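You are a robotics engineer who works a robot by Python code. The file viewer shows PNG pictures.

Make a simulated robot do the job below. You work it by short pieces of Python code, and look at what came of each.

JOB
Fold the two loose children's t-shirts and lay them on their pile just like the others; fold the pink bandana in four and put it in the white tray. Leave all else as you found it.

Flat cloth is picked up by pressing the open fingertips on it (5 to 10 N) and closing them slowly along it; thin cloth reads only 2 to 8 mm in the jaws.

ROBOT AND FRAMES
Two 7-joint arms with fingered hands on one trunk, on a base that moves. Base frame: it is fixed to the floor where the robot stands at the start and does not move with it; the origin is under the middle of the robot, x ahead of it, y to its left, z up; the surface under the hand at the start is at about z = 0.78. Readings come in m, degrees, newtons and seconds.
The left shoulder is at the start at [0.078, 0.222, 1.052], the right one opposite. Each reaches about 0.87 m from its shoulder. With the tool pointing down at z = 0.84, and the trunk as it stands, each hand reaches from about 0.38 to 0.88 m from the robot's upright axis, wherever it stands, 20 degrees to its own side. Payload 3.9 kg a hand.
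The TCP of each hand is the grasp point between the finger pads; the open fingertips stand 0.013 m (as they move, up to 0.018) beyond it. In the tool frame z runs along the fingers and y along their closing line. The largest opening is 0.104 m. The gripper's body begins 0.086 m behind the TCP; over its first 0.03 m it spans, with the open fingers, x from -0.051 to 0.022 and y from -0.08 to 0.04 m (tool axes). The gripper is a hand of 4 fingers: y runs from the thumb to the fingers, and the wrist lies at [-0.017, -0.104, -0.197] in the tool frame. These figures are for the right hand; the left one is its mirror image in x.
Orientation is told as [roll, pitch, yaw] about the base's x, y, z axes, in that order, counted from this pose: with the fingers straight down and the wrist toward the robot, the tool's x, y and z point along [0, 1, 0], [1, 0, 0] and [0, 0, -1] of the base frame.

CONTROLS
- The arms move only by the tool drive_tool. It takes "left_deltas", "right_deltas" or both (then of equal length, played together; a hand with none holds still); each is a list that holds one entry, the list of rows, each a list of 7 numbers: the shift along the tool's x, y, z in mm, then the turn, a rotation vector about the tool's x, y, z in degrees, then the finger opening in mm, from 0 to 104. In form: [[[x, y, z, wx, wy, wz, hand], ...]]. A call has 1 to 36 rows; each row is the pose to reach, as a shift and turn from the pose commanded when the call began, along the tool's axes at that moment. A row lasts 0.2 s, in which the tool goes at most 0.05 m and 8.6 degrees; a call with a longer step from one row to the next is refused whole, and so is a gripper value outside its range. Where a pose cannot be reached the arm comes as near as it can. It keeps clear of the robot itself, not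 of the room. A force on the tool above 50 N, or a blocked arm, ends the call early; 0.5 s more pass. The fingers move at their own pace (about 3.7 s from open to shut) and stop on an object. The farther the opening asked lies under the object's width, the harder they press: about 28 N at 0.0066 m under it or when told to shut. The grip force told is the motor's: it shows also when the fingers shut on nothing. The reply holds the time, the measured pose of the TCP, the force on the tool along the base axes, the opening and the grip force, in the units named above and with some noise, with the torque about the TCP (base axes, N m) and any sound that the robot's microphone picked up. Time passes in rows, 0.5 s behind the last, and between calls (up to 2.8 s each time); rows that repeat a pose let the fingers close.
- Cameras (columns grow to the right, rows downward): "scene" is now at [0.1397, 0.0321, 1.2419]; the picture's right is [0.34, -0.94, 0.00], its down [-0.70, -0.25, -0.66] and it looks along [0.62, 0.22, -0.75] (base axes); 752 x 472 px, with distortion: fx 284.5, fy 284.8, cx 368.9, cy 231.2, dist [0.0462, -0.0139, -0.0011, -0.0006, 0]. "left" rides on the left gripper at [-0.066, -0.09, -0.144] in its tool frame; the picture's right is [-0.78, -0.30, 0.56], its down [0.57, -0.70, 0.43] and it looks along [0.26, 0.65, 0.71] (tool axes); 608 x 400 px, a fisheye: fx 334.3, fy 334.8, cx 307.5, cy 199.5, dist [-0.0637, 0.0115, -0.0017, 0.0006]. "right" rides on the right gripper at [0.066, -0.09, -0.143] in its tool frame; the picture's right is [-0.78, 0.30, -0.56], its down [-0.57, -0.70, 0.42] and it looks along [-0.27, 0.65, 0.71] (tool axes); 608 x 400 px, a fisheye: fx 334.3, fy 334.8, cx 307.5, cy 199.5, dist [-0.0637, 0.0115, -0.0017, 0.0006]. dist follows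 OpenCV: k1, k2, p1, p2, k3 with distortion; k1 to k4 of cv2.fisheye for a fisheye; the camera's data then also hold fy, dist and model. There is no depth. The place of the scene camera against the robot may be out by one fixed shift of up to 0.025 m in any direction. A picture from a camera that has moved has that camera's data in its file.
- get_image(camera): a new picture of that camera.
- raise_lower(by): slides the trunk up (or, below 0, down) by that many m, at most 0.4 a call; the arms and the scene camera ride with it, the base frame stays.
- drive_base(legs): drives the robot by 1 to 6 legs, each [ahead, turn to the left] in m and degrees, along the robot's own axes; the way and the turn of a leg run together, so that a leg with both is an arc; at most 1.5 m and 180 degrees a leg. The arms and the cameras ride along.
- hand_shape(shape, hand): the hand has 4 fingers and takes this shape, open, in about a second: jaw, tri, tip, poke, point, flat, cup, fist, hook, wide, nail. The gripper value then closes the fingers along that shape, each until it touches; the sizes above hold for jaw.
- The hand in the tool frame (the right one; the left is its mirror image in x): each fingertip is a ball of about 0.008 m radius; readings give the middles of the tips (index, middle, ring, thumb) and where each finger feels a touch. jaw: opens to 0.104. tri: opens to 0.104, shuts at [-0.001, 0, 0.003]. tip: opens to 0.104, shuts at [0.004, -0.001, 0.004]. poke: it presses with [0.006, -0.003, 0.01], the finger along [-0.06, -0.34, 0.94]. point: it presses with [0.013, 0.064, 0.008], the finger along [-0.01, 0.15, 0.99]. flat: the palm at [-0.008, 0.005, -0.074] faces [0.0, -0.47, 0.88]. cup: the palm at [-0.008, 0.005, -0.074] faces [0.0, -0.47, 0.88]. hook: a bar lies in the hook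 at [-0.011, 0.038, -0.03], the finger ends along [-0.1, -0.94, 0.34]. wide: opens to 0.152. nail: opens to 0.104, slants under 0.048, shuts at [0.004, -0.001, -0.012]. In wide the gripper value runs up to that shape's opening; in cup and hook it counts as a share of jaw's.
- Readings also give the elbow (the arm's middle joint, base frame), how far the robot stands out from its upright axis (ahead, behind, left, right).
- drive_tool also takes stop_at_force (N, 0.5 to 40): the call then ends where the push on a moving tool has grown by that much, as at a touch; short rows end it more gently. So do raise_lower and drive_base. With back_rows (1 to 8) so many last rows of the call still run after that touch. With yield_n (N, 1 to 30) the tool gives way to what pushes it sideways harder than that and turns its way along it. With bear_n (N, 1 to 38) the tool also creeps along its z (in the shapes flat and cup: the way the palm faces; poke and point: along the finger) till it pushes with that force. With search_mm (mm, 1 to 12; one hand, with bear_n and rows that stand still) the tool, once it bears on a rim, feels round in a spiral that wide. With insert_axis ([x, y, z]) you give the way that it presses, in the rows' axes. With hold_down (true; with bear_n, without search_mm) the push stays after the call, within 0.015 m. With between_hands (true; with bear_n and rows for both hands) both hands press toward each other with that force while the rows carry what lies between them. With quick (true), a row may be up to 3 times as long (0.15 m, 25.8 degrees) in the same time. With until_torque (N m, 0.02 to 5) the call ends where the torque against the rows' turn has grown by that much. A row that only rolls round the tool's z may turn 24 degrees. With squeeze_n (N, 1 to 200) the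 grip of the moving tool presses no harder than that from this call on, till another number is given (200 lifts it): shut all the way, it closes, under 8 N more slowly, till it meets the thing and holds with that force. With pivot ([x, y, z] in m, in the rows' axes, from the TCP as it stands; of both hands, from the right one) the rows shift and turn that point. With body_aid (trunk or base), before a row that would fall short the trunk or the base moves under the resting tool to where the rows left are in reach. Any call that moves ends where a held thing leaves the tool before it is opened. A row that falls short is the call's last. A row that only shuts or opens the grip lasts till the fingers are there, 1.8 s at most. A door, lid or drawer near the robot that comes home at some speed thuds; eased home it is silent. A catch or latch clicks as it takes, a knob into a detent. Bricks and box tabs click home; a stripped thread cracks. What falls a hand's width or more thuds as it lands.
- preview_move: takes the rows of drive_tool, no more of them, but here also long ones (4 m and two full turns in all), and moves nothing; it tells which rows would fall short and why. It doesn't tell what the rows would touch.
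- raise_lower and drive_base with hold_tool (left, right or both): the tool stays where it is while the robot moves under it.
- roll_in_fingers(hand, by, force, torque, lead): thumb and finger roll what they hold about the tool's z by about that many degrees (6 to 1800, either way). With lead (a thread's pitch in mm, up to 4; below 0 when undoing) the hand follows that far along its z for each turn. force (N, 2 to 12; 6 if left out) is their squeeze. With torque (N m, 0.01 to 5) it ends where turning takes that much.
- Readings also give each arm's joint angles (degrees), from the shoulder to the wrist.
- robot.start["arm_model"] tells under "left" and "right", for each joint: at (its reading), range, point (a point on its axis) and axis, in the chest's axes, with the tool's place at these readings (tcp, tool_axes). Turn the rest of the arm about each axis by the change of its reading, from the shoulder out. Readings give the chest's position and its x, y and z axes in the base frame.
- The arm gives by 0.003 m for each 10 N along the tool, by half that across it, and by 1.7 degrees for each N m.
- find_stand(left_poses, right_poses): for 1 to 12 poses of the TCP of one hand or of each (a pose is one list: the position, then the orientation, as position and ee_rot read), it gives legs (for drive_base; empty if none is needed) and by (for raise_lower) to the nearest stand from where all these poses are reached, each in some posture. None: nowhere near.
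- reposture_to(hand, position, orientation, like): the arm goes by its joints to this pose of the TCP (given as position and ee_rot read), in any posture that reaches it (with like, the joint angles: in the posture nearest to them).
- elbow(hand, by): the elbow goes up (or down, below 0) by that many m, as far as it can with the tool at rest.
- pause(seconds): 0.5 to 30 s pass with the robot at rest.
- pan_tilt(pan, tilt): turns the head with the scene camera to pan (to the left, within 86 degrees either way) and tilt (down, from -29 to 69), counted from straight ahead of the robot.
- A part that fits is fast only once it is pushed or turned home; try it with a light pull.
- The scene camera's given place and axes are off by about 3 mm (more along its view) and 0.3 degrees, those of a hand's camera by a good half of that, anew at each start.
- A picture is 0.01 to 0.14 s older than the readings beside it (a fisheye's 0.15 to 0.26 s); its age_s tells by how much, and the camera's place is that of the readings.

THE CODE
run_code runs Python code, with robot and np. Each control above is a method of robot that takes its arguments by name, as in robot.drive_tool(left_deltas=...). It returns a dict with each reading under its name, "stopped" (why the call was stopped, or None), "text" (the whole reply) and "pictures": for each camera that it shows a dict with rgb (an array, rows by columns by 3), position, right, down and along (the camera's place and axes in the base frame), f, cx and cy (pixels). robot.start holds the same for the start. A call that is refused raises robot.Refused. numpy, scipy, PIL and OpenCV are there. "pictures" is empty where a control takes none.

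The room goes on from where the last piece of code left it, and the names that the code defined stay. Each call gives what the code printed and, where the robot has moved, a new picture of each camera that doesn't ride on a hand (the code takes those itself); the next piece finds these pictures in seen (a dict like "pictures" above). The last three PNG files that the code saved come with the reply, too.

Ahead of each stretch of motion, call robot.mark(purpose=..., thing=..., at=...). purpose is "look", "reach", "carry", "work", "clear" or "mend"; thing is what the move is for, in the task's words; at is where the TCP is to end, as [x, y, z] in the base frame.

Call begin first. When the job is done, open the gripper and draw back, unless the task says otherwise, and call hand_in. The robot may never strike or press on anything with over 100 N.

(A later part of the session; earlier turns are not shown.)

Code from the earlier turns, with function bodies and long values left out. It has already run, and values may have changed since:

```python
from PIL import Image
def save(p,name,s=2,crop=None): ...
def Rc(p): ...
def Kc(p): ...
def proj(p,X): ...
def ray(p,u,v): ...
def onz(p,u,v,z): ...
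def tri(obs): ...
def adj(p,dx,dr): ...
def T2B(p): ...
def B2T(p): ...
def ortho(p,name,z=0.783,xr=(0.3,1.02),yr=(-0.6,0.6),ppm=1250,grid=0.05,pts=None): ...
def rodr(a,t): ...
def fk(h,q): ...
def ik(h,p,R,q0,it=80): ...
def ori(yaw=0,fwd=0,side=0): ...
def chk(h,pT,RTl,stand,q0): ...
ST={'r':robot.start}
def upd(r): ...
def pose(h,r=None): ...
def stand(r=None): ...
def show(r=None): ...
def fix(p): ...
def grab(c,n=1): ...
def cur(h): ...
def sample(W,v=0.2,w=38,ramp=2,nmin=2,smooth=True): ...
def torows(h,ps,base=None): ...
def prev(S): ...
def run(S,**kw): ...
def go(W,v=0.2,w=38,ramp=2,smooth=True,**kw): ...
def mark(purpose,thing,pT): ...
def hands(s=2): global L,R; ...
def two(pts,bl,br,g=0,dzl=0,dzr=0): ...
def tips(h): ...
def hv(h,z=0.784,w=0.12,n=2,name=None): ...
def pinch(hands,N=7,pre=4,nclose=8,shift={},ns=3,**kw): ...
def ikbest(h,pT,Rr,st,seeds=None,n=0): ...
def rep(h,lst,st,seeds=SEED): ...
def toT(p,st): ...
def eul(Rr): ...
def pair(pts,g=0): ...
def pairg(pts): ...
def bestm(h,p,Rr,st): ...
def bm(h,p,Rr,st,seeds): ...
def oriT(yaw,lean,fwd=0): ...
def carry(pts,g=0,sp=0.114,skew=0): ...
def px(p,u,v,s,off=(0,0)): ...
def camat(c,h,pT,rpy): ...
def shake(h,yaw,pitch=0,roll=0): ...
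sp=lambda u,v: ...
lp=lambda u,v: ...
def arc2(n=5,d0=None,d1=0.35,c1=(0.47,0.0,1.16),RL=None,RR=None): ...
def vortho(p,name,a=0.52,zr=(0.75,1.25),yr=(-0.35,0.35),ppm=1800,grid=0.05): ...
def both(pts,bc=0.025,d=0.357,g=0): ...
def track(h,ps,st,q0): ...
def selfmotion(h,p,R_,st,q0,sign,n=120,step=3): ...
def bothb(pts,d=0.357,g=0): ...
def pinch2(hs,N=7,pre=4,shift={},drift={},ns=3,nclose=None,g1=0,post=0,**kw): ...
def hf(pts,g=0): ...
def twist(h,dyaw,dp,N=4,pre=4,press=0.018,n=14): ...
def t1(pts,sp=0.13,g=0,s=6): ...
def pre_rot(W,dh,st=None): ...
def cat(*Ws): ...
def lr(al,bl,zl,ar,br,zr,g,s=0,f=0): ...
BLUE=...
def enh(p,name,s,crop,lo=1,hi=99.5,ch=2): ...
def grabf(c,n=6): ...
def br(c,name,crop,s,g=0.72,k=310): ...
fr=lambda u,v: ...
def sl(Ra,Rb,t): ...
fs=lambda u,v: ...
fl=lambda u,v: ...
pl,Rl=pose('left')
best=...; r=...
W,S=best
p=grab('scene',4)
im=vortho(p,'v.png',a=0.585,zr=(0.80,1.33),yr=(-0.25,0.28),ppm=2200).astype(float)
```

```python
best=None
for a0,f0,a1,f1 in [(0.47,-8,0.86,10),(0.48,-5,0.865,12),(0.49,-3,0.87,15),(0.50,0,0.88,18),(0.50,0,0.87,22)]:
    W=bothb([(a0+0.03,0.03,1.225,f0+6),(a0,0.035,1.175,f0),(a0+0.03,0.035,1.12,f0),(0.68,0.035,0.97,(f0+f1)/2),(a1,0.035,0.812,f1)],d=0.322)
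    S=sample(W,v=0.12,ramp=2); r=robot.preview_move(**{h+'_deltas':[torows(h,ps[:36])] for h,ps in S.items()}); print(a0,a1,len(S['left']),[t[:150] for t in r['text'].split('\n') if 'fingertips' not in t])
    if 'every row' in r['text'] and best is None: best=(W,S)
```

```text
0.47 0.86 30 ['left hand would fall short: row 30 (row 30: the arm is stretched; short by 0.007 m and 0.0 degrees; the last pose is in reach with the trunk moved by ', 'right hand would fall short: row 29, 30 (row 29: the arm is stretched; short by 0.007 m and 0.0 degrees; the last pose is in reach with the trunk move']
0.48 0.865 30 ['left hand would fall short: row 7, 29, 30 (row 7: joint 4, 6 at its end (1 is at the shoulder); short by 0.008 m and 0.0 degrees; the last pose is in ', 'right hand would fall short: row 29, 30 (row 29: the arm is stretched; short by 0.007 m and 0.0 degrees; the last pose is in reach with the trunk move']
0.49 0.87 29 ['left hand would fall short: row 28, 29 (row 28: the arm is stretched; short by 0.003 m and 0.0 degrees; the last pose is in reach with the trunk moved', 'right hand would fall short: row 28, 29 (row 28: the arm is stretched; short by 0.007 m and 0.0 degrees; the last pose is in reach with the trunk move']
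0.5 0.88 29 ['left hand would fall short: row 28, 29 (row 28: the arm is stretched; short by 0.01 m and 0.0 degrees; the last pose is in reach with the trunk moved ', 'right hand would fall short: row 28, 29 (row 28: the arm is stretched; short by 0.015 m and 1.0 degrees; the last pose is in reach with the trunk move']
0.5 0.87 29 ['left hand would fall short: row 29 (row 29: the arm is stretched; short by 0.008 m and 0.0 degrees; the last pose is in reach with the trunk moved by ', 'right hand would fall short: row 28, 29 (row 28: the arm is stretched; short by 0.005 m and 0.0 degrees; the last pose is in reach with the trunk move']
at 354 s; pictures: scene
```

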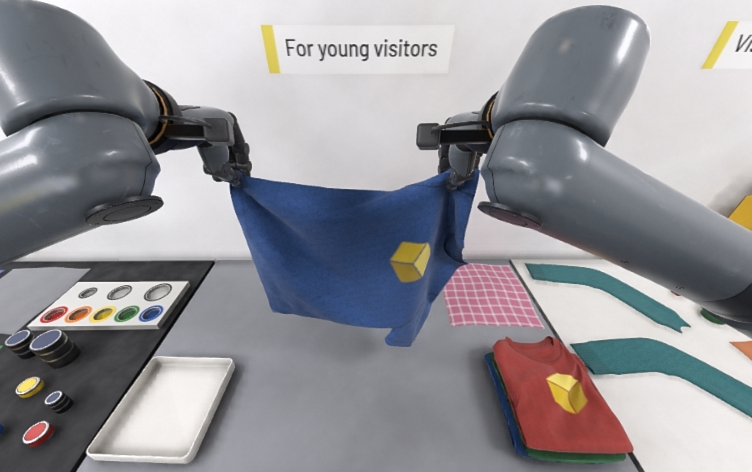

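```python
a0,f0,a1,f1=0.47,-8,0.84,6
W=bothb([(a0+0.03,0.03,1.225,f0+6),(a0,0.035,1.18,f0),(a0+0.03,0.035,1.125,f0),(0.675,0.035,0.97,-2),(a1,0.035,0.815,f1)],d=0.322)
S=sample(W,v=0.12,ramp=2); r=prev(S)
if 'every row' in r['text']:
    run(S); upd(robot.pan_tilt(pan=0,tilt=50)); show(); p=grab('scene',4); im=ortho(p,'o.png',z=0.785,xr=(0.36,0.96),yr=(-0.35,0.35),ppm=1700); hands(1.5)
```

```text
30 rows; every row is in reach
left fingertips at the last pose, as now bent (base frame): [[0.752, 0.438, 0.812], [0.744, 0.456, 0.813], [0.735, 0.473, 0.816], [0.736, 0.443, 0.815]]
right fingertips at the last pose, as now bent (base frame): [[0.846, 0.147, 0.815], [0.851, 0.128, 0.814], [0.851, 0.108, 0.817], [0.836, 0.135, 0.817]]
t 364.6 stopped None stand [ 0.039 -0.016 -0.1    1.237]
  left [0.8401 0.1949 0.8147] rpy [-0.  -6.  -0.1] F [-0.   0.2 -0.9] w 0.0029 gf 28.0 q [ 58.  17. -52.  26.  39. -30.  31.]
  right [ 0.8391 -0.1276  0.8173] rpy [ 0.  -5.9 -0.1] F [-0.4  0.1  0. ] w 0.0035 gf 27.6 q [  74.    8. -124.   21.   88.  -21.   57.]
at 365 s; pictures: scene, o.png, l.png, r.png
```

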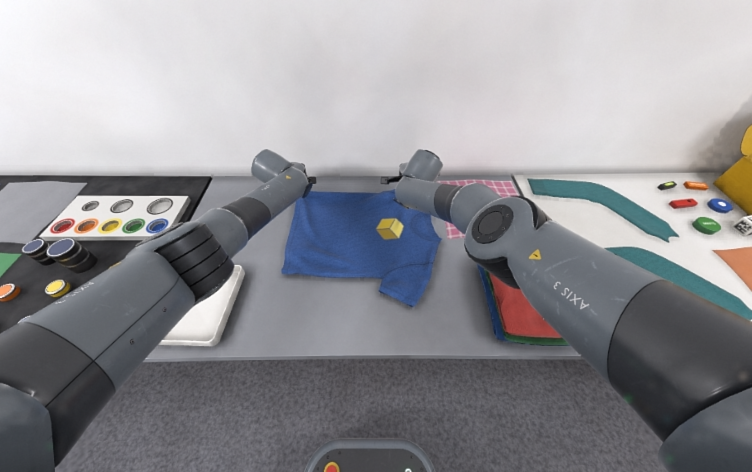

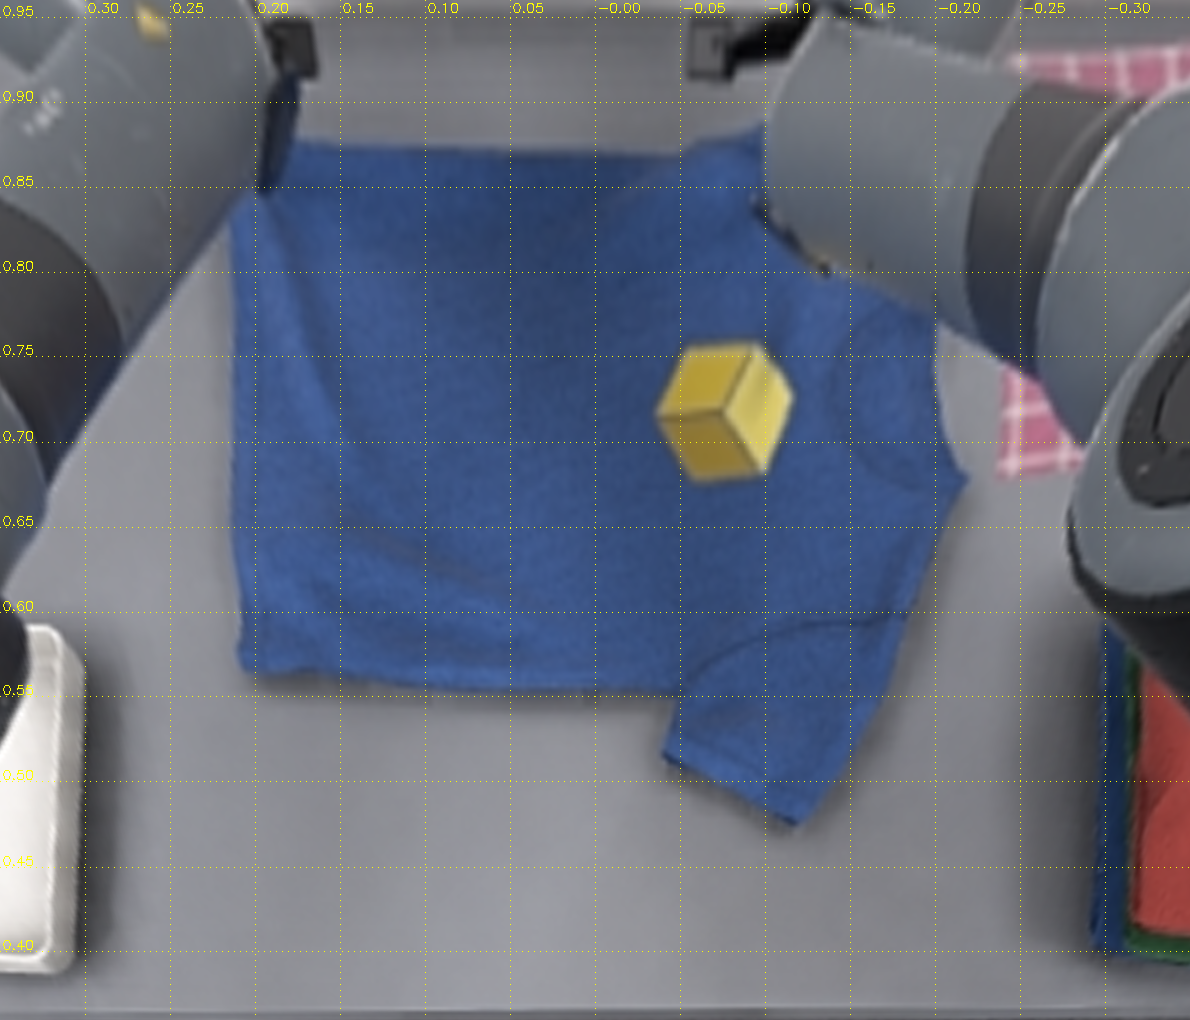

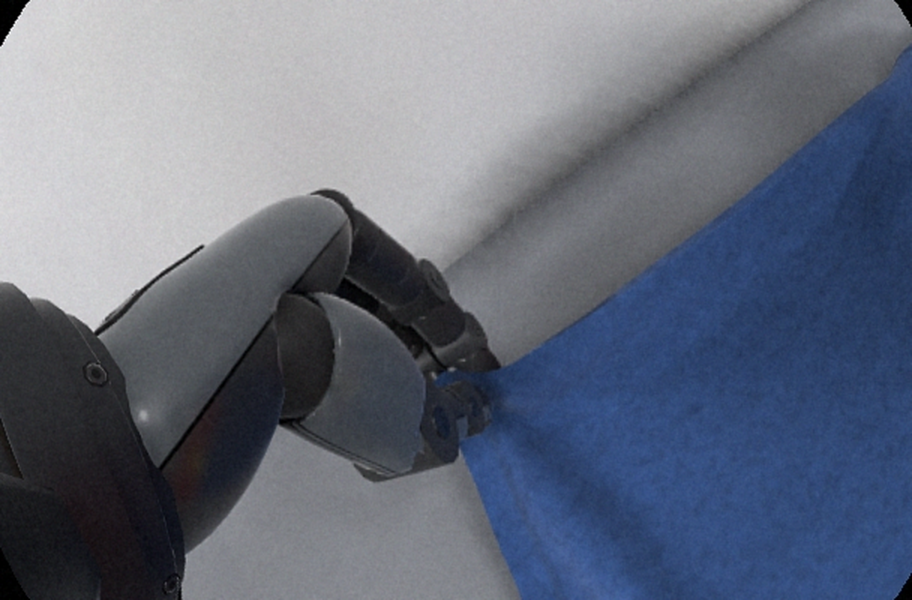

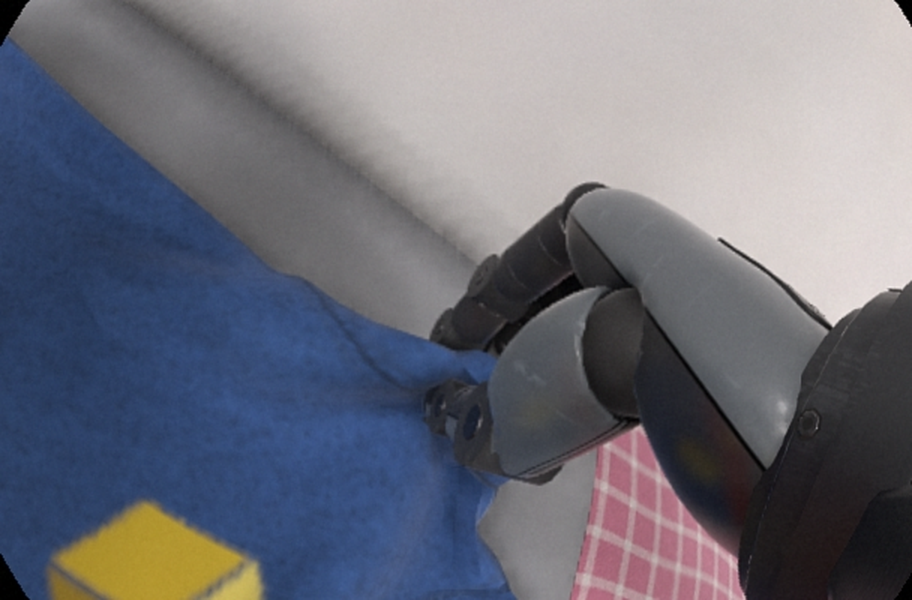

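```python
W={'left':[((0.842,0.195,0.812),ori(0,8),22),((0.838,0.196,0.835),ori(0,6),40),((0.76,0.195,0.93),ori(0,2),55),((0.635,0.187,0.975),ori(0,0),68)],
   'right':[((0.841,-0.127,0.817),ori(0,8),22),((0.838,-0.128,0.845),ori(0,6),40),((0.76,-0.145,0.935),ori(0,2),55),((0.638,-0.165,0.98),ori(0,0),68)]}
S=sample(W,v=0.18,ramp=1); r=prev(S)
if 'every row' in r['text']:
    mark('reach',BLUE,(0.638,-0.165,0.797)); run(S); p=grab('scene',4); ortho(p,'o.png',z=0.785,xr=(0.40,0.94),yr=(-0.3,0.3),ppm=1900,grid=0.02)
    upd(robot.raise_lower(by=-0.125)); show(); 
    for h in ['left','right']:
        hv(h,z=0.785,w=0.11,n=4); im=np.array(Image.open(h[0]+'o.png')).astype(float); Image.fromarray(np.clip((im/255)**0.75*300,0,255).astype(np.uint8)).save(h[0]+'o.png')
```

```text
15 rows; every row is in reach
left fingertips at the last pose, as now bent (base frame): [[0.559, 0.368, 0.972], [0.551, 0.385, 0.973], [0.541, 0.402, 0.976], [0.545, 0.373, 0.976]]
right fingertips at the last pose, as now bent (base frame): [[0.665, 0.049, 0.975], [0.67, 0.031, 0.975], [0.671, 0.011, 0.979], [0.655, 0.038, 0.979]]
t 370.0 stopped None stand [ 0.038 -0.016 -0.1    1.112]
  left [0.6348 0.1874 0.8511] rpy [ 0.3 -0.3 -0.1] F [ 0.3  0.1 -0.7] w 0.0666 gf 0.0 q [ 30.  54. -36. 116.  33. -77.  52.]
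  right [ 0.6385 -0.1642  0.8551] rpy [-0.1 -0.2  0.1] F [-0.4  0.2 -0.1] w 0.0682 gf 0.1 q [ 104.   66. -122.  118.   46.  -44.   98.]
at 370 s; pictures: scene, o.png, lo.png, ro.png
```

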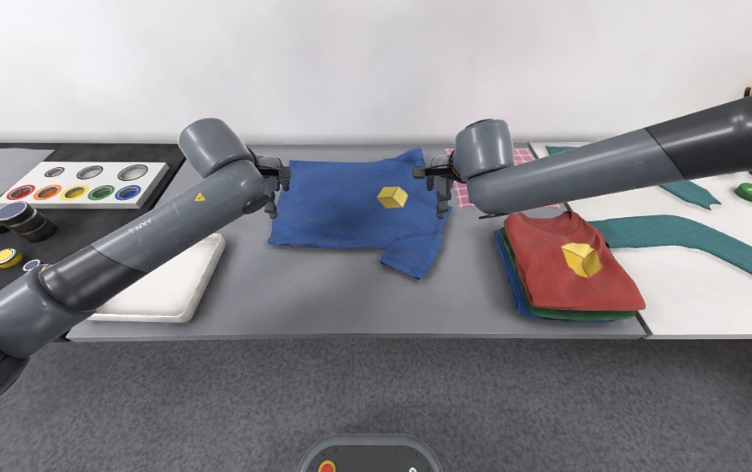

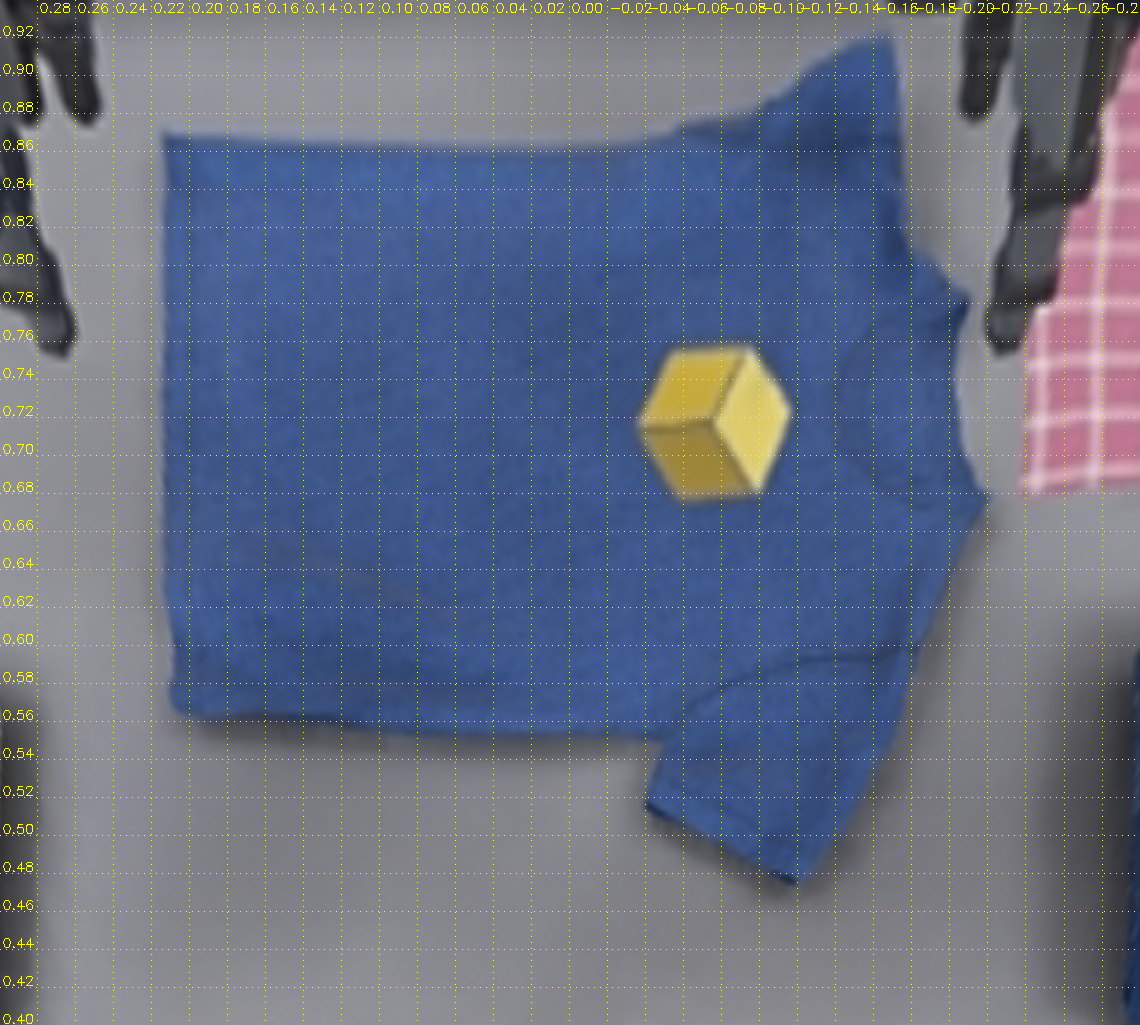

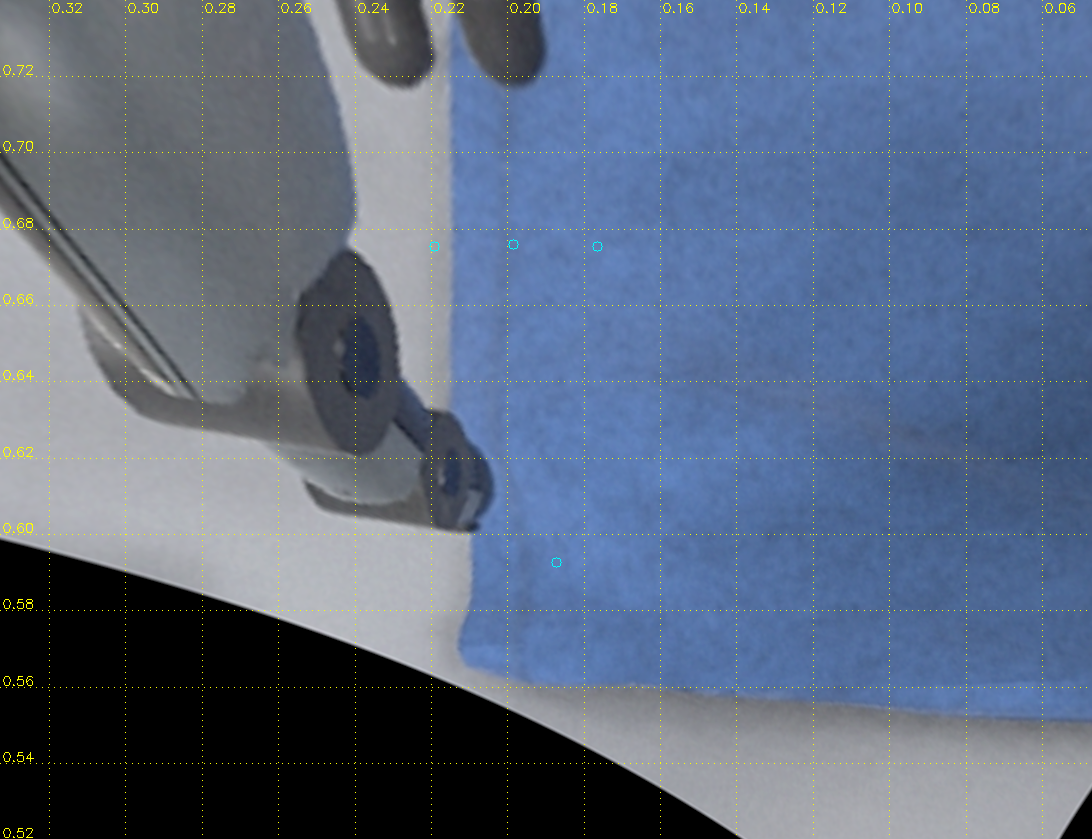

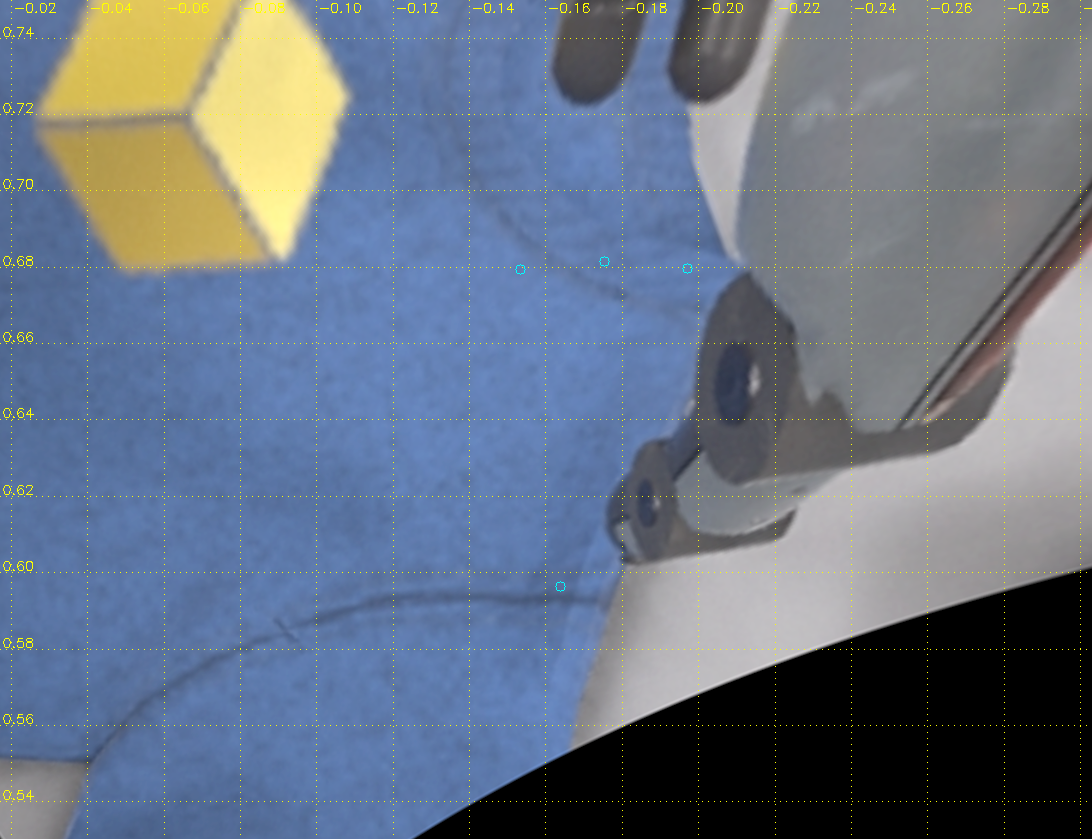

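```python
print({k:v for k,v in ST['r'].items() if 'elbow' in k})
Wf=bothb([(0.635,0.012,0.795,0),(0.66,0.012,0.90,0),(0.66,0.015,1.03,0),(0.60,0.02,1.14,0),(0.50,0.025,1.15,0),(0.495,0.025,1.10,0),(0.52,0.025,1.05,-2),(0.65,0.025,0.92,-12),(0.785,0.025,0.812,-20)],d=0.35)
S=sample(Wf,v=0.2,ramp=1); r=prev(S)
```

```text
{'left_elbow': [0.1221, 0.475, 0.9701], 'right_elbow': [0.4469, -0.2901, 1.228]}
37 rows; every row is in reach
left fingertips at the last pose, as now bent (base frame): [[0.724, 0.431, 0.793], [0.718, 0.452, 0.793], [0.712, 0.473, 0.796], [0.647, 0.418, 0.822]]
right fingertips at the last pose, as now bent (base frame): [[0.825, 0.119, 0.795], [0.833, 0.098, 0.795], [0.84, 0.078, 0.799], [0.754, 0.085, 0.825]]
at 370 s; pictures: scene
```

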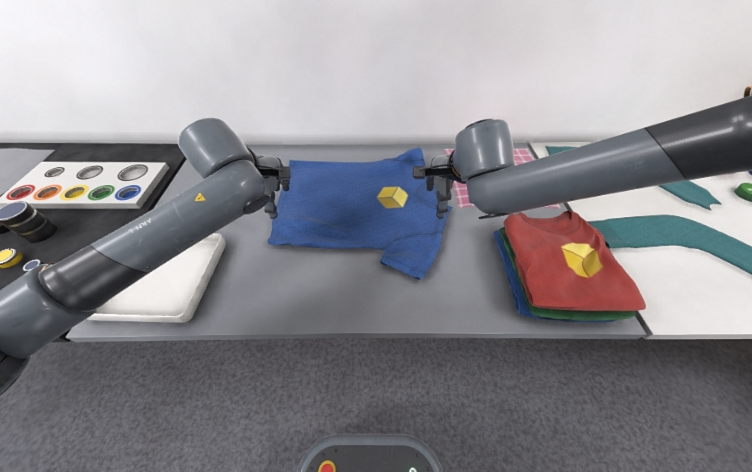

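```python
go({'left':[((0.631,0.188,0.813),ori(0,0),68)],'right':[((0.638,-0.161,0.819),ori(0,0),68)]},v=0.12,ramp=1)
r=pinch2(['left','right'],N=7,shift={'left':(0,0,-0.019),'right':(0,0,-0.019)},pre=4,post=2); show(); hands(1.5)
```

```text
t 377.8 stopped None stand [ 0.037 -0.016 -0.1    1.112]
  left [0.6305 0.187  0.7909] rpy [-0.5 -0.3 -0.1] F [-1.2 -0.   8. ] w 0.0086 gf 27.7 q [ 25.  51. -39. 112.  26. -70.  53.]
  right [ 0.6379 -0.1605  0.7961] rpy [-0.  -0.5  0.1] F [-0.1  0.3  7.5] w 0.0077 gf 28.0 q [  94.   61. -121.  113.   36.  -44.  104.]
   left_mean force [0.15, 0.49, 7.32]
   right_mean force [0.08, 0.12, 6.93]
   left joints allow a turn about the tool's z of [210.0, -70.0]
   right joints allow a turn about the tool's z of [120.0, -360.0]
at 378 s; pictures: scene, l.png, r.png
```

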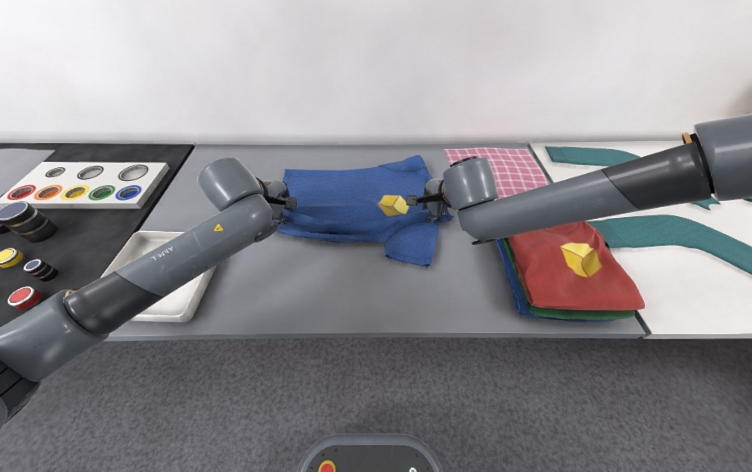

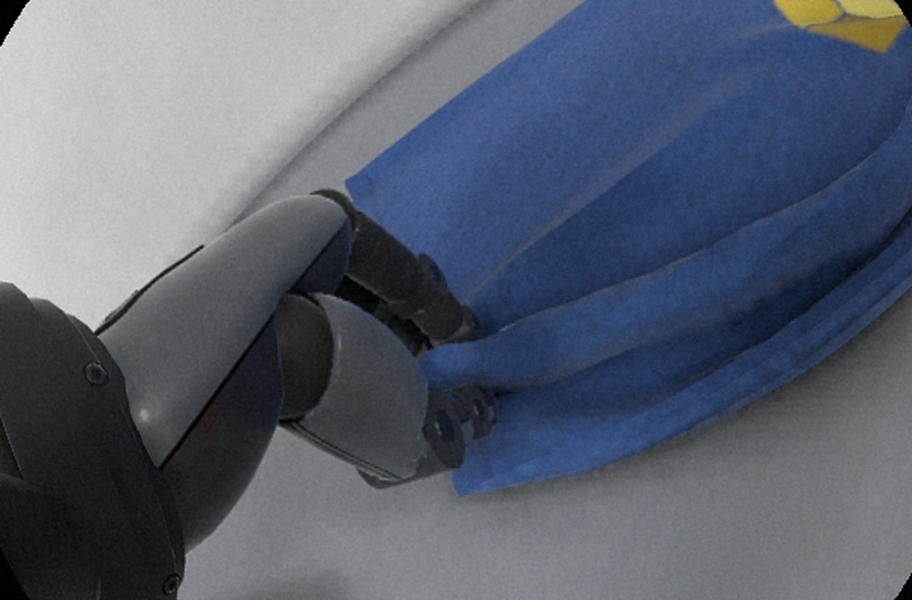

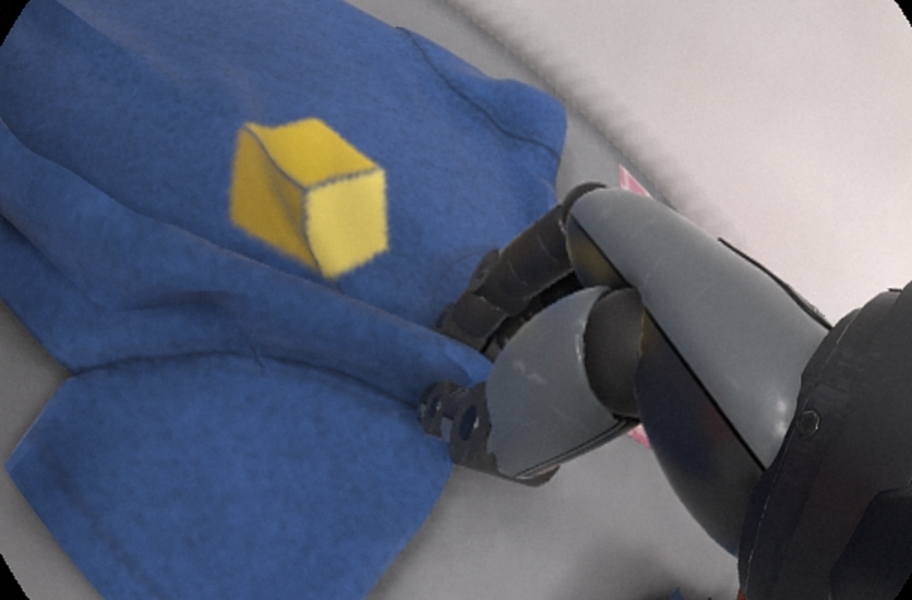

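```python
W=bothb([(0.64,0.013,0.86,0),(0.655,0.015,0.98,0),(0.63,0.02,1.10,0),(0.56,0.025,1.15,0),(0.505,0.025,1.145,0)],d=0.351)
S=sample(W,v=0.14,ramp=2); r=prev(S)
if 'every row' in r['text']:
    mark('work',BLUE,(0.785,-0.15,0.812)); run(S); show(); p=grab('scene',4); im=vortho(p,'v.png',a=0.505,zr=(0.76,1.22),yr=(-0.27,0.3),ppm=2200).astype(float); Image.fromarray(np.clip((im/255)**0.75*300,0,255).astype(np.uint8)).save('v.png'); hands(1.5)
```

```text
18 rows; every row is in reach
left fingertips at the last pose, as now bent (base frame): [[0.438, 0.342, 1.137], [0.43, 0.359, 1.138], [0.421, 0.376, 1.141], [0.42, 0.343, 1.142]]
right fingertips at the last pose, as now bent (base frame): [[0.539, 0.023, 1.14], [0.545, 0.005, 1.14], [0.546, -0.014, 1.142], [0.526, 0.012, 1.143]]
t 382.0 stopped None stand [ 0.039 -0.016 -0.1    1.112]
  left [0.5089 0.1987 1.1412] rpy [0.2 0.7 0.1] F [ 0.   0.1 -0.7] w 0.0064 gf 27.4 q [ 56.  85. -15. 135.  87. -98.  62.]
  right [ 0.509  -0.151   1.1432] rpy [ 0.   0.7 -0.1] F [-0.4  0.4 -0.4] w 0.0042 gf 28.2 q [ 140.   88. -104.  136.   98.  -73.   73.]
   left joints allow a turn about the tool's z of [140.0, -140.0]
   right joints allow a turn about the tool's z of [130.0, -170.0]
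at 383 s; pictures: scene, v.png, l.png, r.png
```

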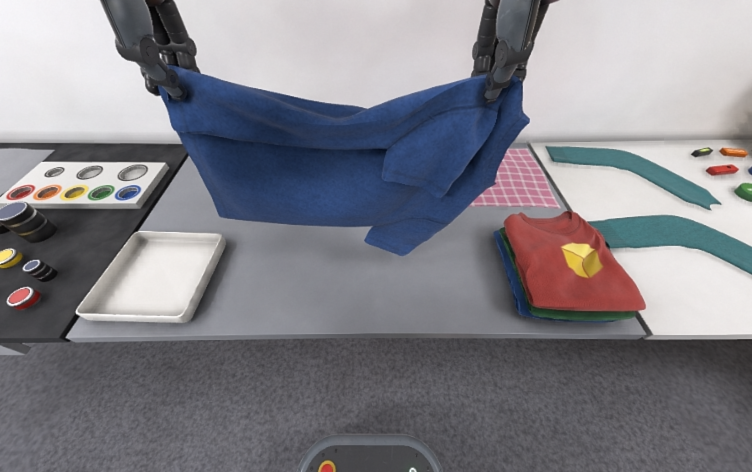

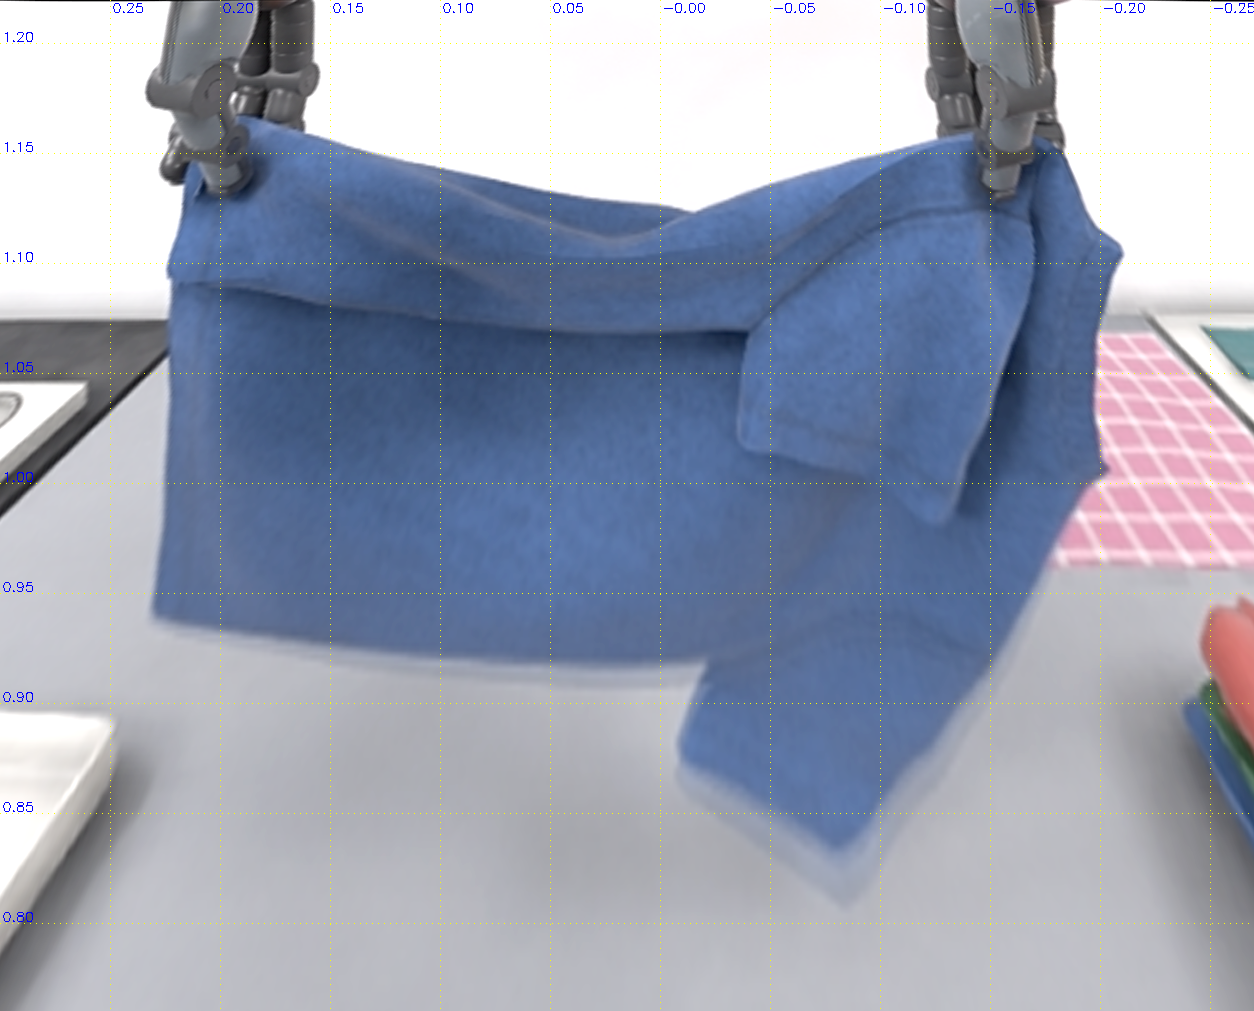

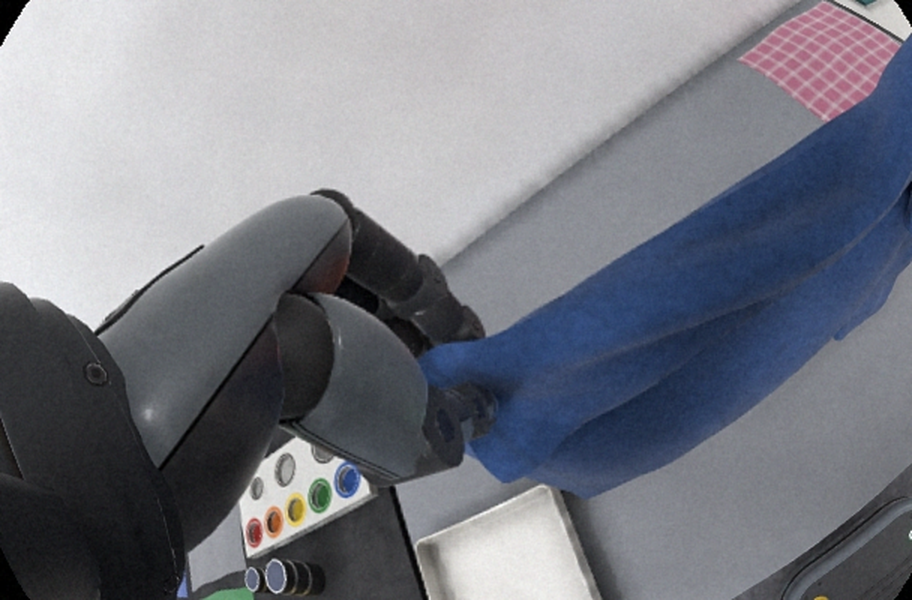

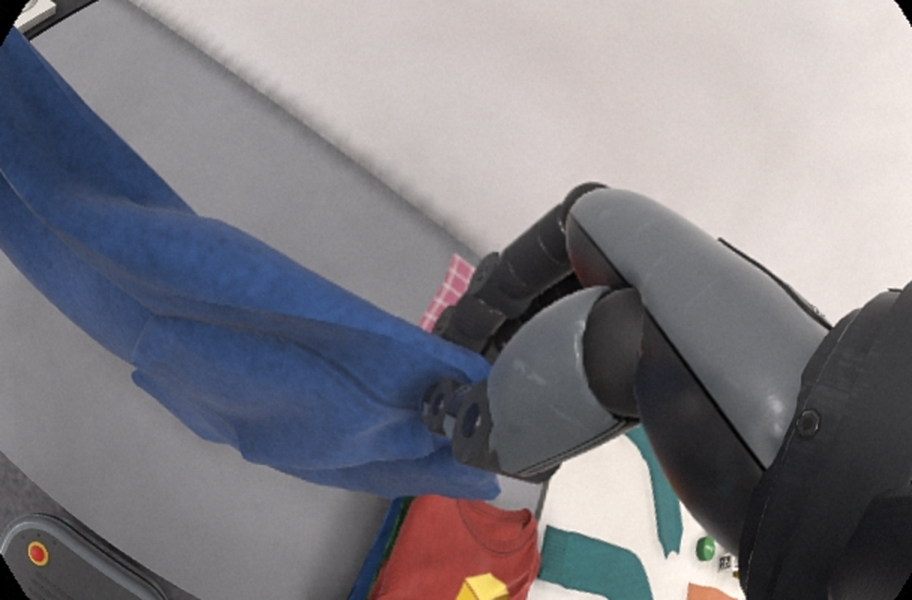

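```python
best=None
for a0,f0 in [(0.475,-8),(0.485,-5),(0.495,-3),(0.505,0)]:
    W=bothb([(a0+0.005,0.025,1.125,f0),(a0,0.025,1.095,f0),(a0+0.025,0.025,1.055,f0-2),(a0+0.16,0.025,0.92,-12),(a0+0.30,0.025,0.812,-18)],d=0.362)
    S=sample(W,v=0.11,ramp=2); r=robot.preview_move(**{h+'_deltas':[torows(h,ps[:36])] for h,ps in S.items()}); print(a0,len(S['left']),[t[:150] for t in r['text'].split('\n') if 'fingertips' not in t])
    if 'every row' in r['text']: best=(W,S); break
if best:
    run(S); show(); p=grab('scene',4); im=ortho(p,'o.png',z=0.785,xr=(0.40,0.94),yr=(-0.3,0.3),ppm=1900,grid=0.02).astype(float); Image.fromarray(np.clip((im/255)**0.75*300,0,255).astype(np.uint8)).save('o.png'); hands(1.5)
```

```text
0.475 24 ['every row is in reach']
t 388.7 stopped None stand [ 0.039 -0.016 -0.1    1.112]
  left [0.7757 0.2069 0.8122] rpy [ 0.  17.9 -0.1] F [ 0.1  0.1 -0.5] w 0.0064 gf 28.0 q [ 65.  35. -54.  53.  61. -71.  28.]
  right [ 0.7751 -0.156   0.8143] rpy [ 0.2 17.9 -0.1] F [-0.7  0.5  0.3] w 0.0042 gf 27.8 q [  90.   32. -105.   53.  100.  -53.   40.]
   left joints allow a turn about the tool's z of [30.0, -50.0]
   right joints allow a turn about the tool's z of [40.0, -30.0]
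at 389 s; pictures: scene, o.png, l.png, r.png
```

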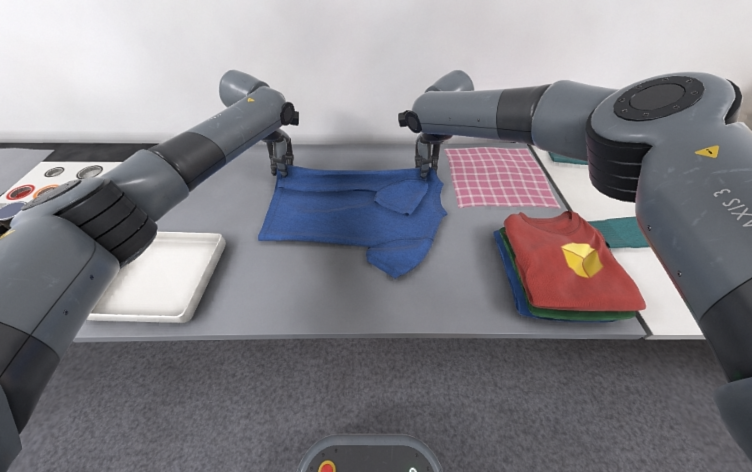

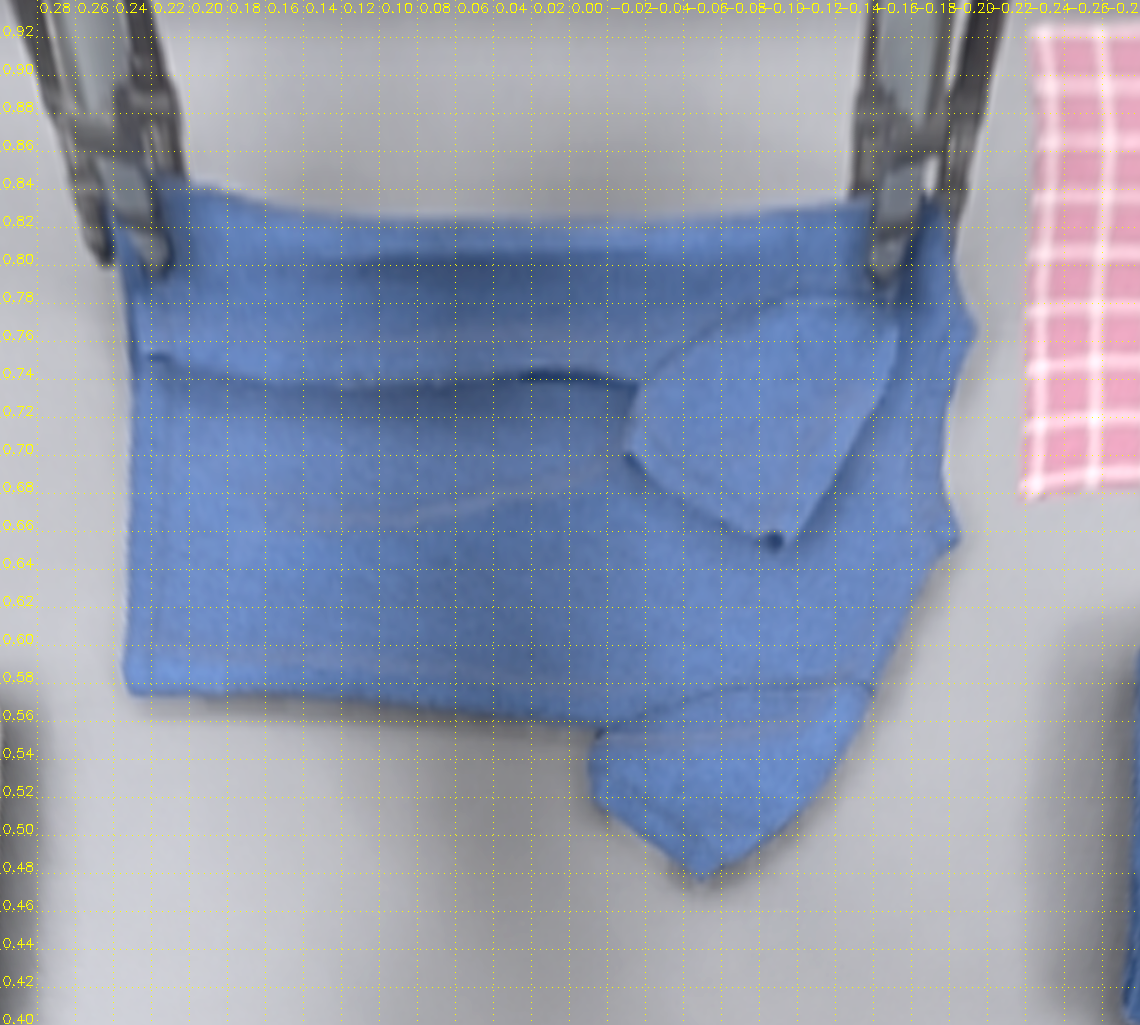

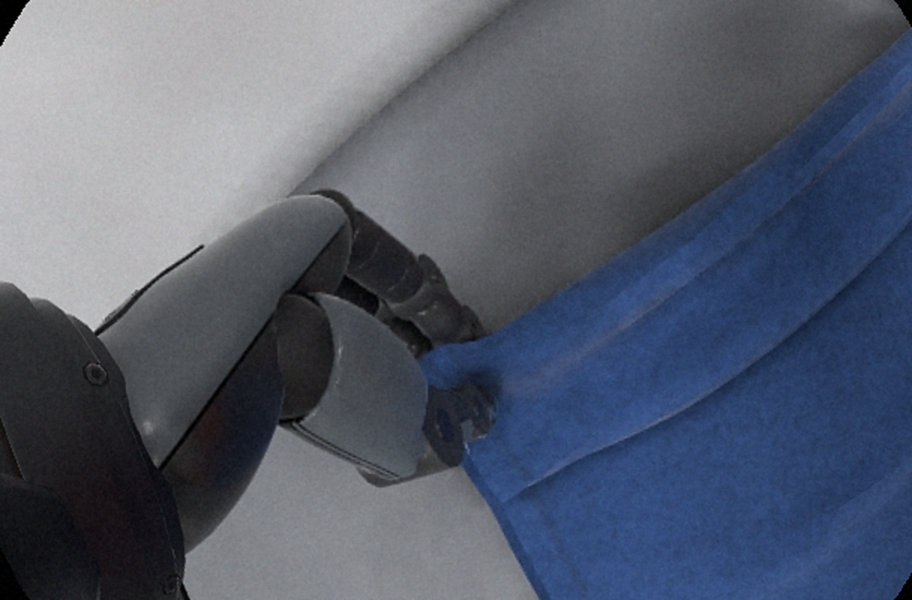

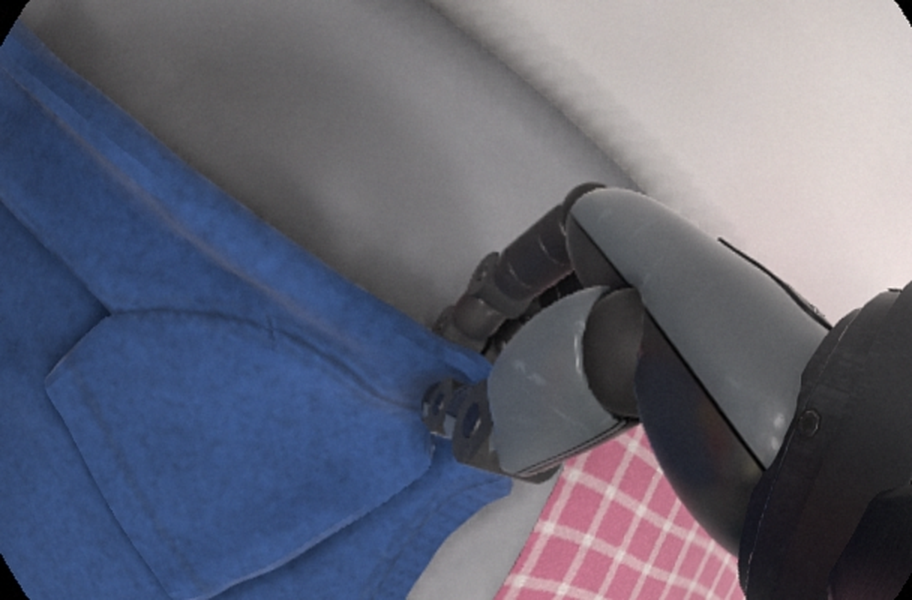

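```python
W={'left':[((0.780,0.207,0.802),ori(0,-18),8),((0.797,0.207,0.806),ori(0,-13),36),((0.810,0.207,0.835),ori(0,-8),46),((0.75,0.208,0.885),ori(0,0),50),((0.62,0.21,0.875),ori(0,0),50),((0.567,0.21,0.84),ori(0,0),50)],
   'right':[((0.780,-0.156,0.806),ori(0,-18),8),((0.797,-0.156,0.810),ori(0,-13),36),((0.808,-0.156,0.84),ori(0,-8),46),((0.74,-0.145,0.89),ori(0,0),48),((0.56,-0.09,0.88),ori(-6,0),48),((0.482,-0.072,0.845),ori(-8,0),48)]}
S=sample(W,v=[0.1,0.1,0.1,0.18,0.22,0.18],ramp=1); r=prev(S)
def hvb(h,**k):
    c=hv(h,**k); im=np.array(Image.open(h[0]+'o.png')).astype(float); Image.fromarray(np.clip((im/255)**0.75*300,0,255).astype(np.uint8)).save(h[0]+'o.png'); return c
def top(z=0.785,xr=(0.40,0.94),yr=(-0.3,0.3),ppm=1900,grid=0.02,n=4):
    global p
    p=grab('scene',n); im=ortho(p,'o.png',z=z,xr=xr,yr=yr,ppm=ppm,grid=grid).astype(float); Image.fromarray(np.clip((im/255)**0.75*300,0,255).astype(np.uint8)).save('o.png')
if 'every row' in r['text']:
    mark('reach',BLUE,(0.482,-0.072,0.797)); run(S); show(); top(); hvb('left',w=0.1,n=3); hvb('right',w=0.1,n=3)
```

```text
18 rows; every row is in reach
left fingertips at the last pose, as now bent (base frame): [[0.49, 0.369, 0.836], [0.48, 0.386, 0.837], [0.472, 0.403, 0.84], [0.473, 0.371, 0.84]]
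right fingertips at the last pose, as now bent (base frame): [[0.49, 0.088, 0.841], [0.493, 0.07, 0.841], [0.491, 0.05, 0.844], [0.478, 0.078, 0.845]]
t 392.9 stopped None stand [ 0.039 -0.016 -0.1    1.111]
  left [0.5669 0.2093 0.8405] rpy [-0.2  0.1  0.2] F [ 0.4  0.3 -0.7] w 0.049 gf 0.0 q [ 27.  76. -44. 131.  36. -66.  67.]
  right [ 0.4815 -0.0719  0.8453] rpy [-0.1  0.  -7.7] F [-0.3  0.1 -0.5] w 0.0474 gf 0.1 q [ 108.   55. -122.  142.   41.  -69.  131.]
   left joints allow a turn about the tool's z of [230.0, -100.0]
   right joints allow a turn about the tool's z of [60.0, -360.0]
at 393 s; pictures: scene, o.png, lo.png, ro.png
```

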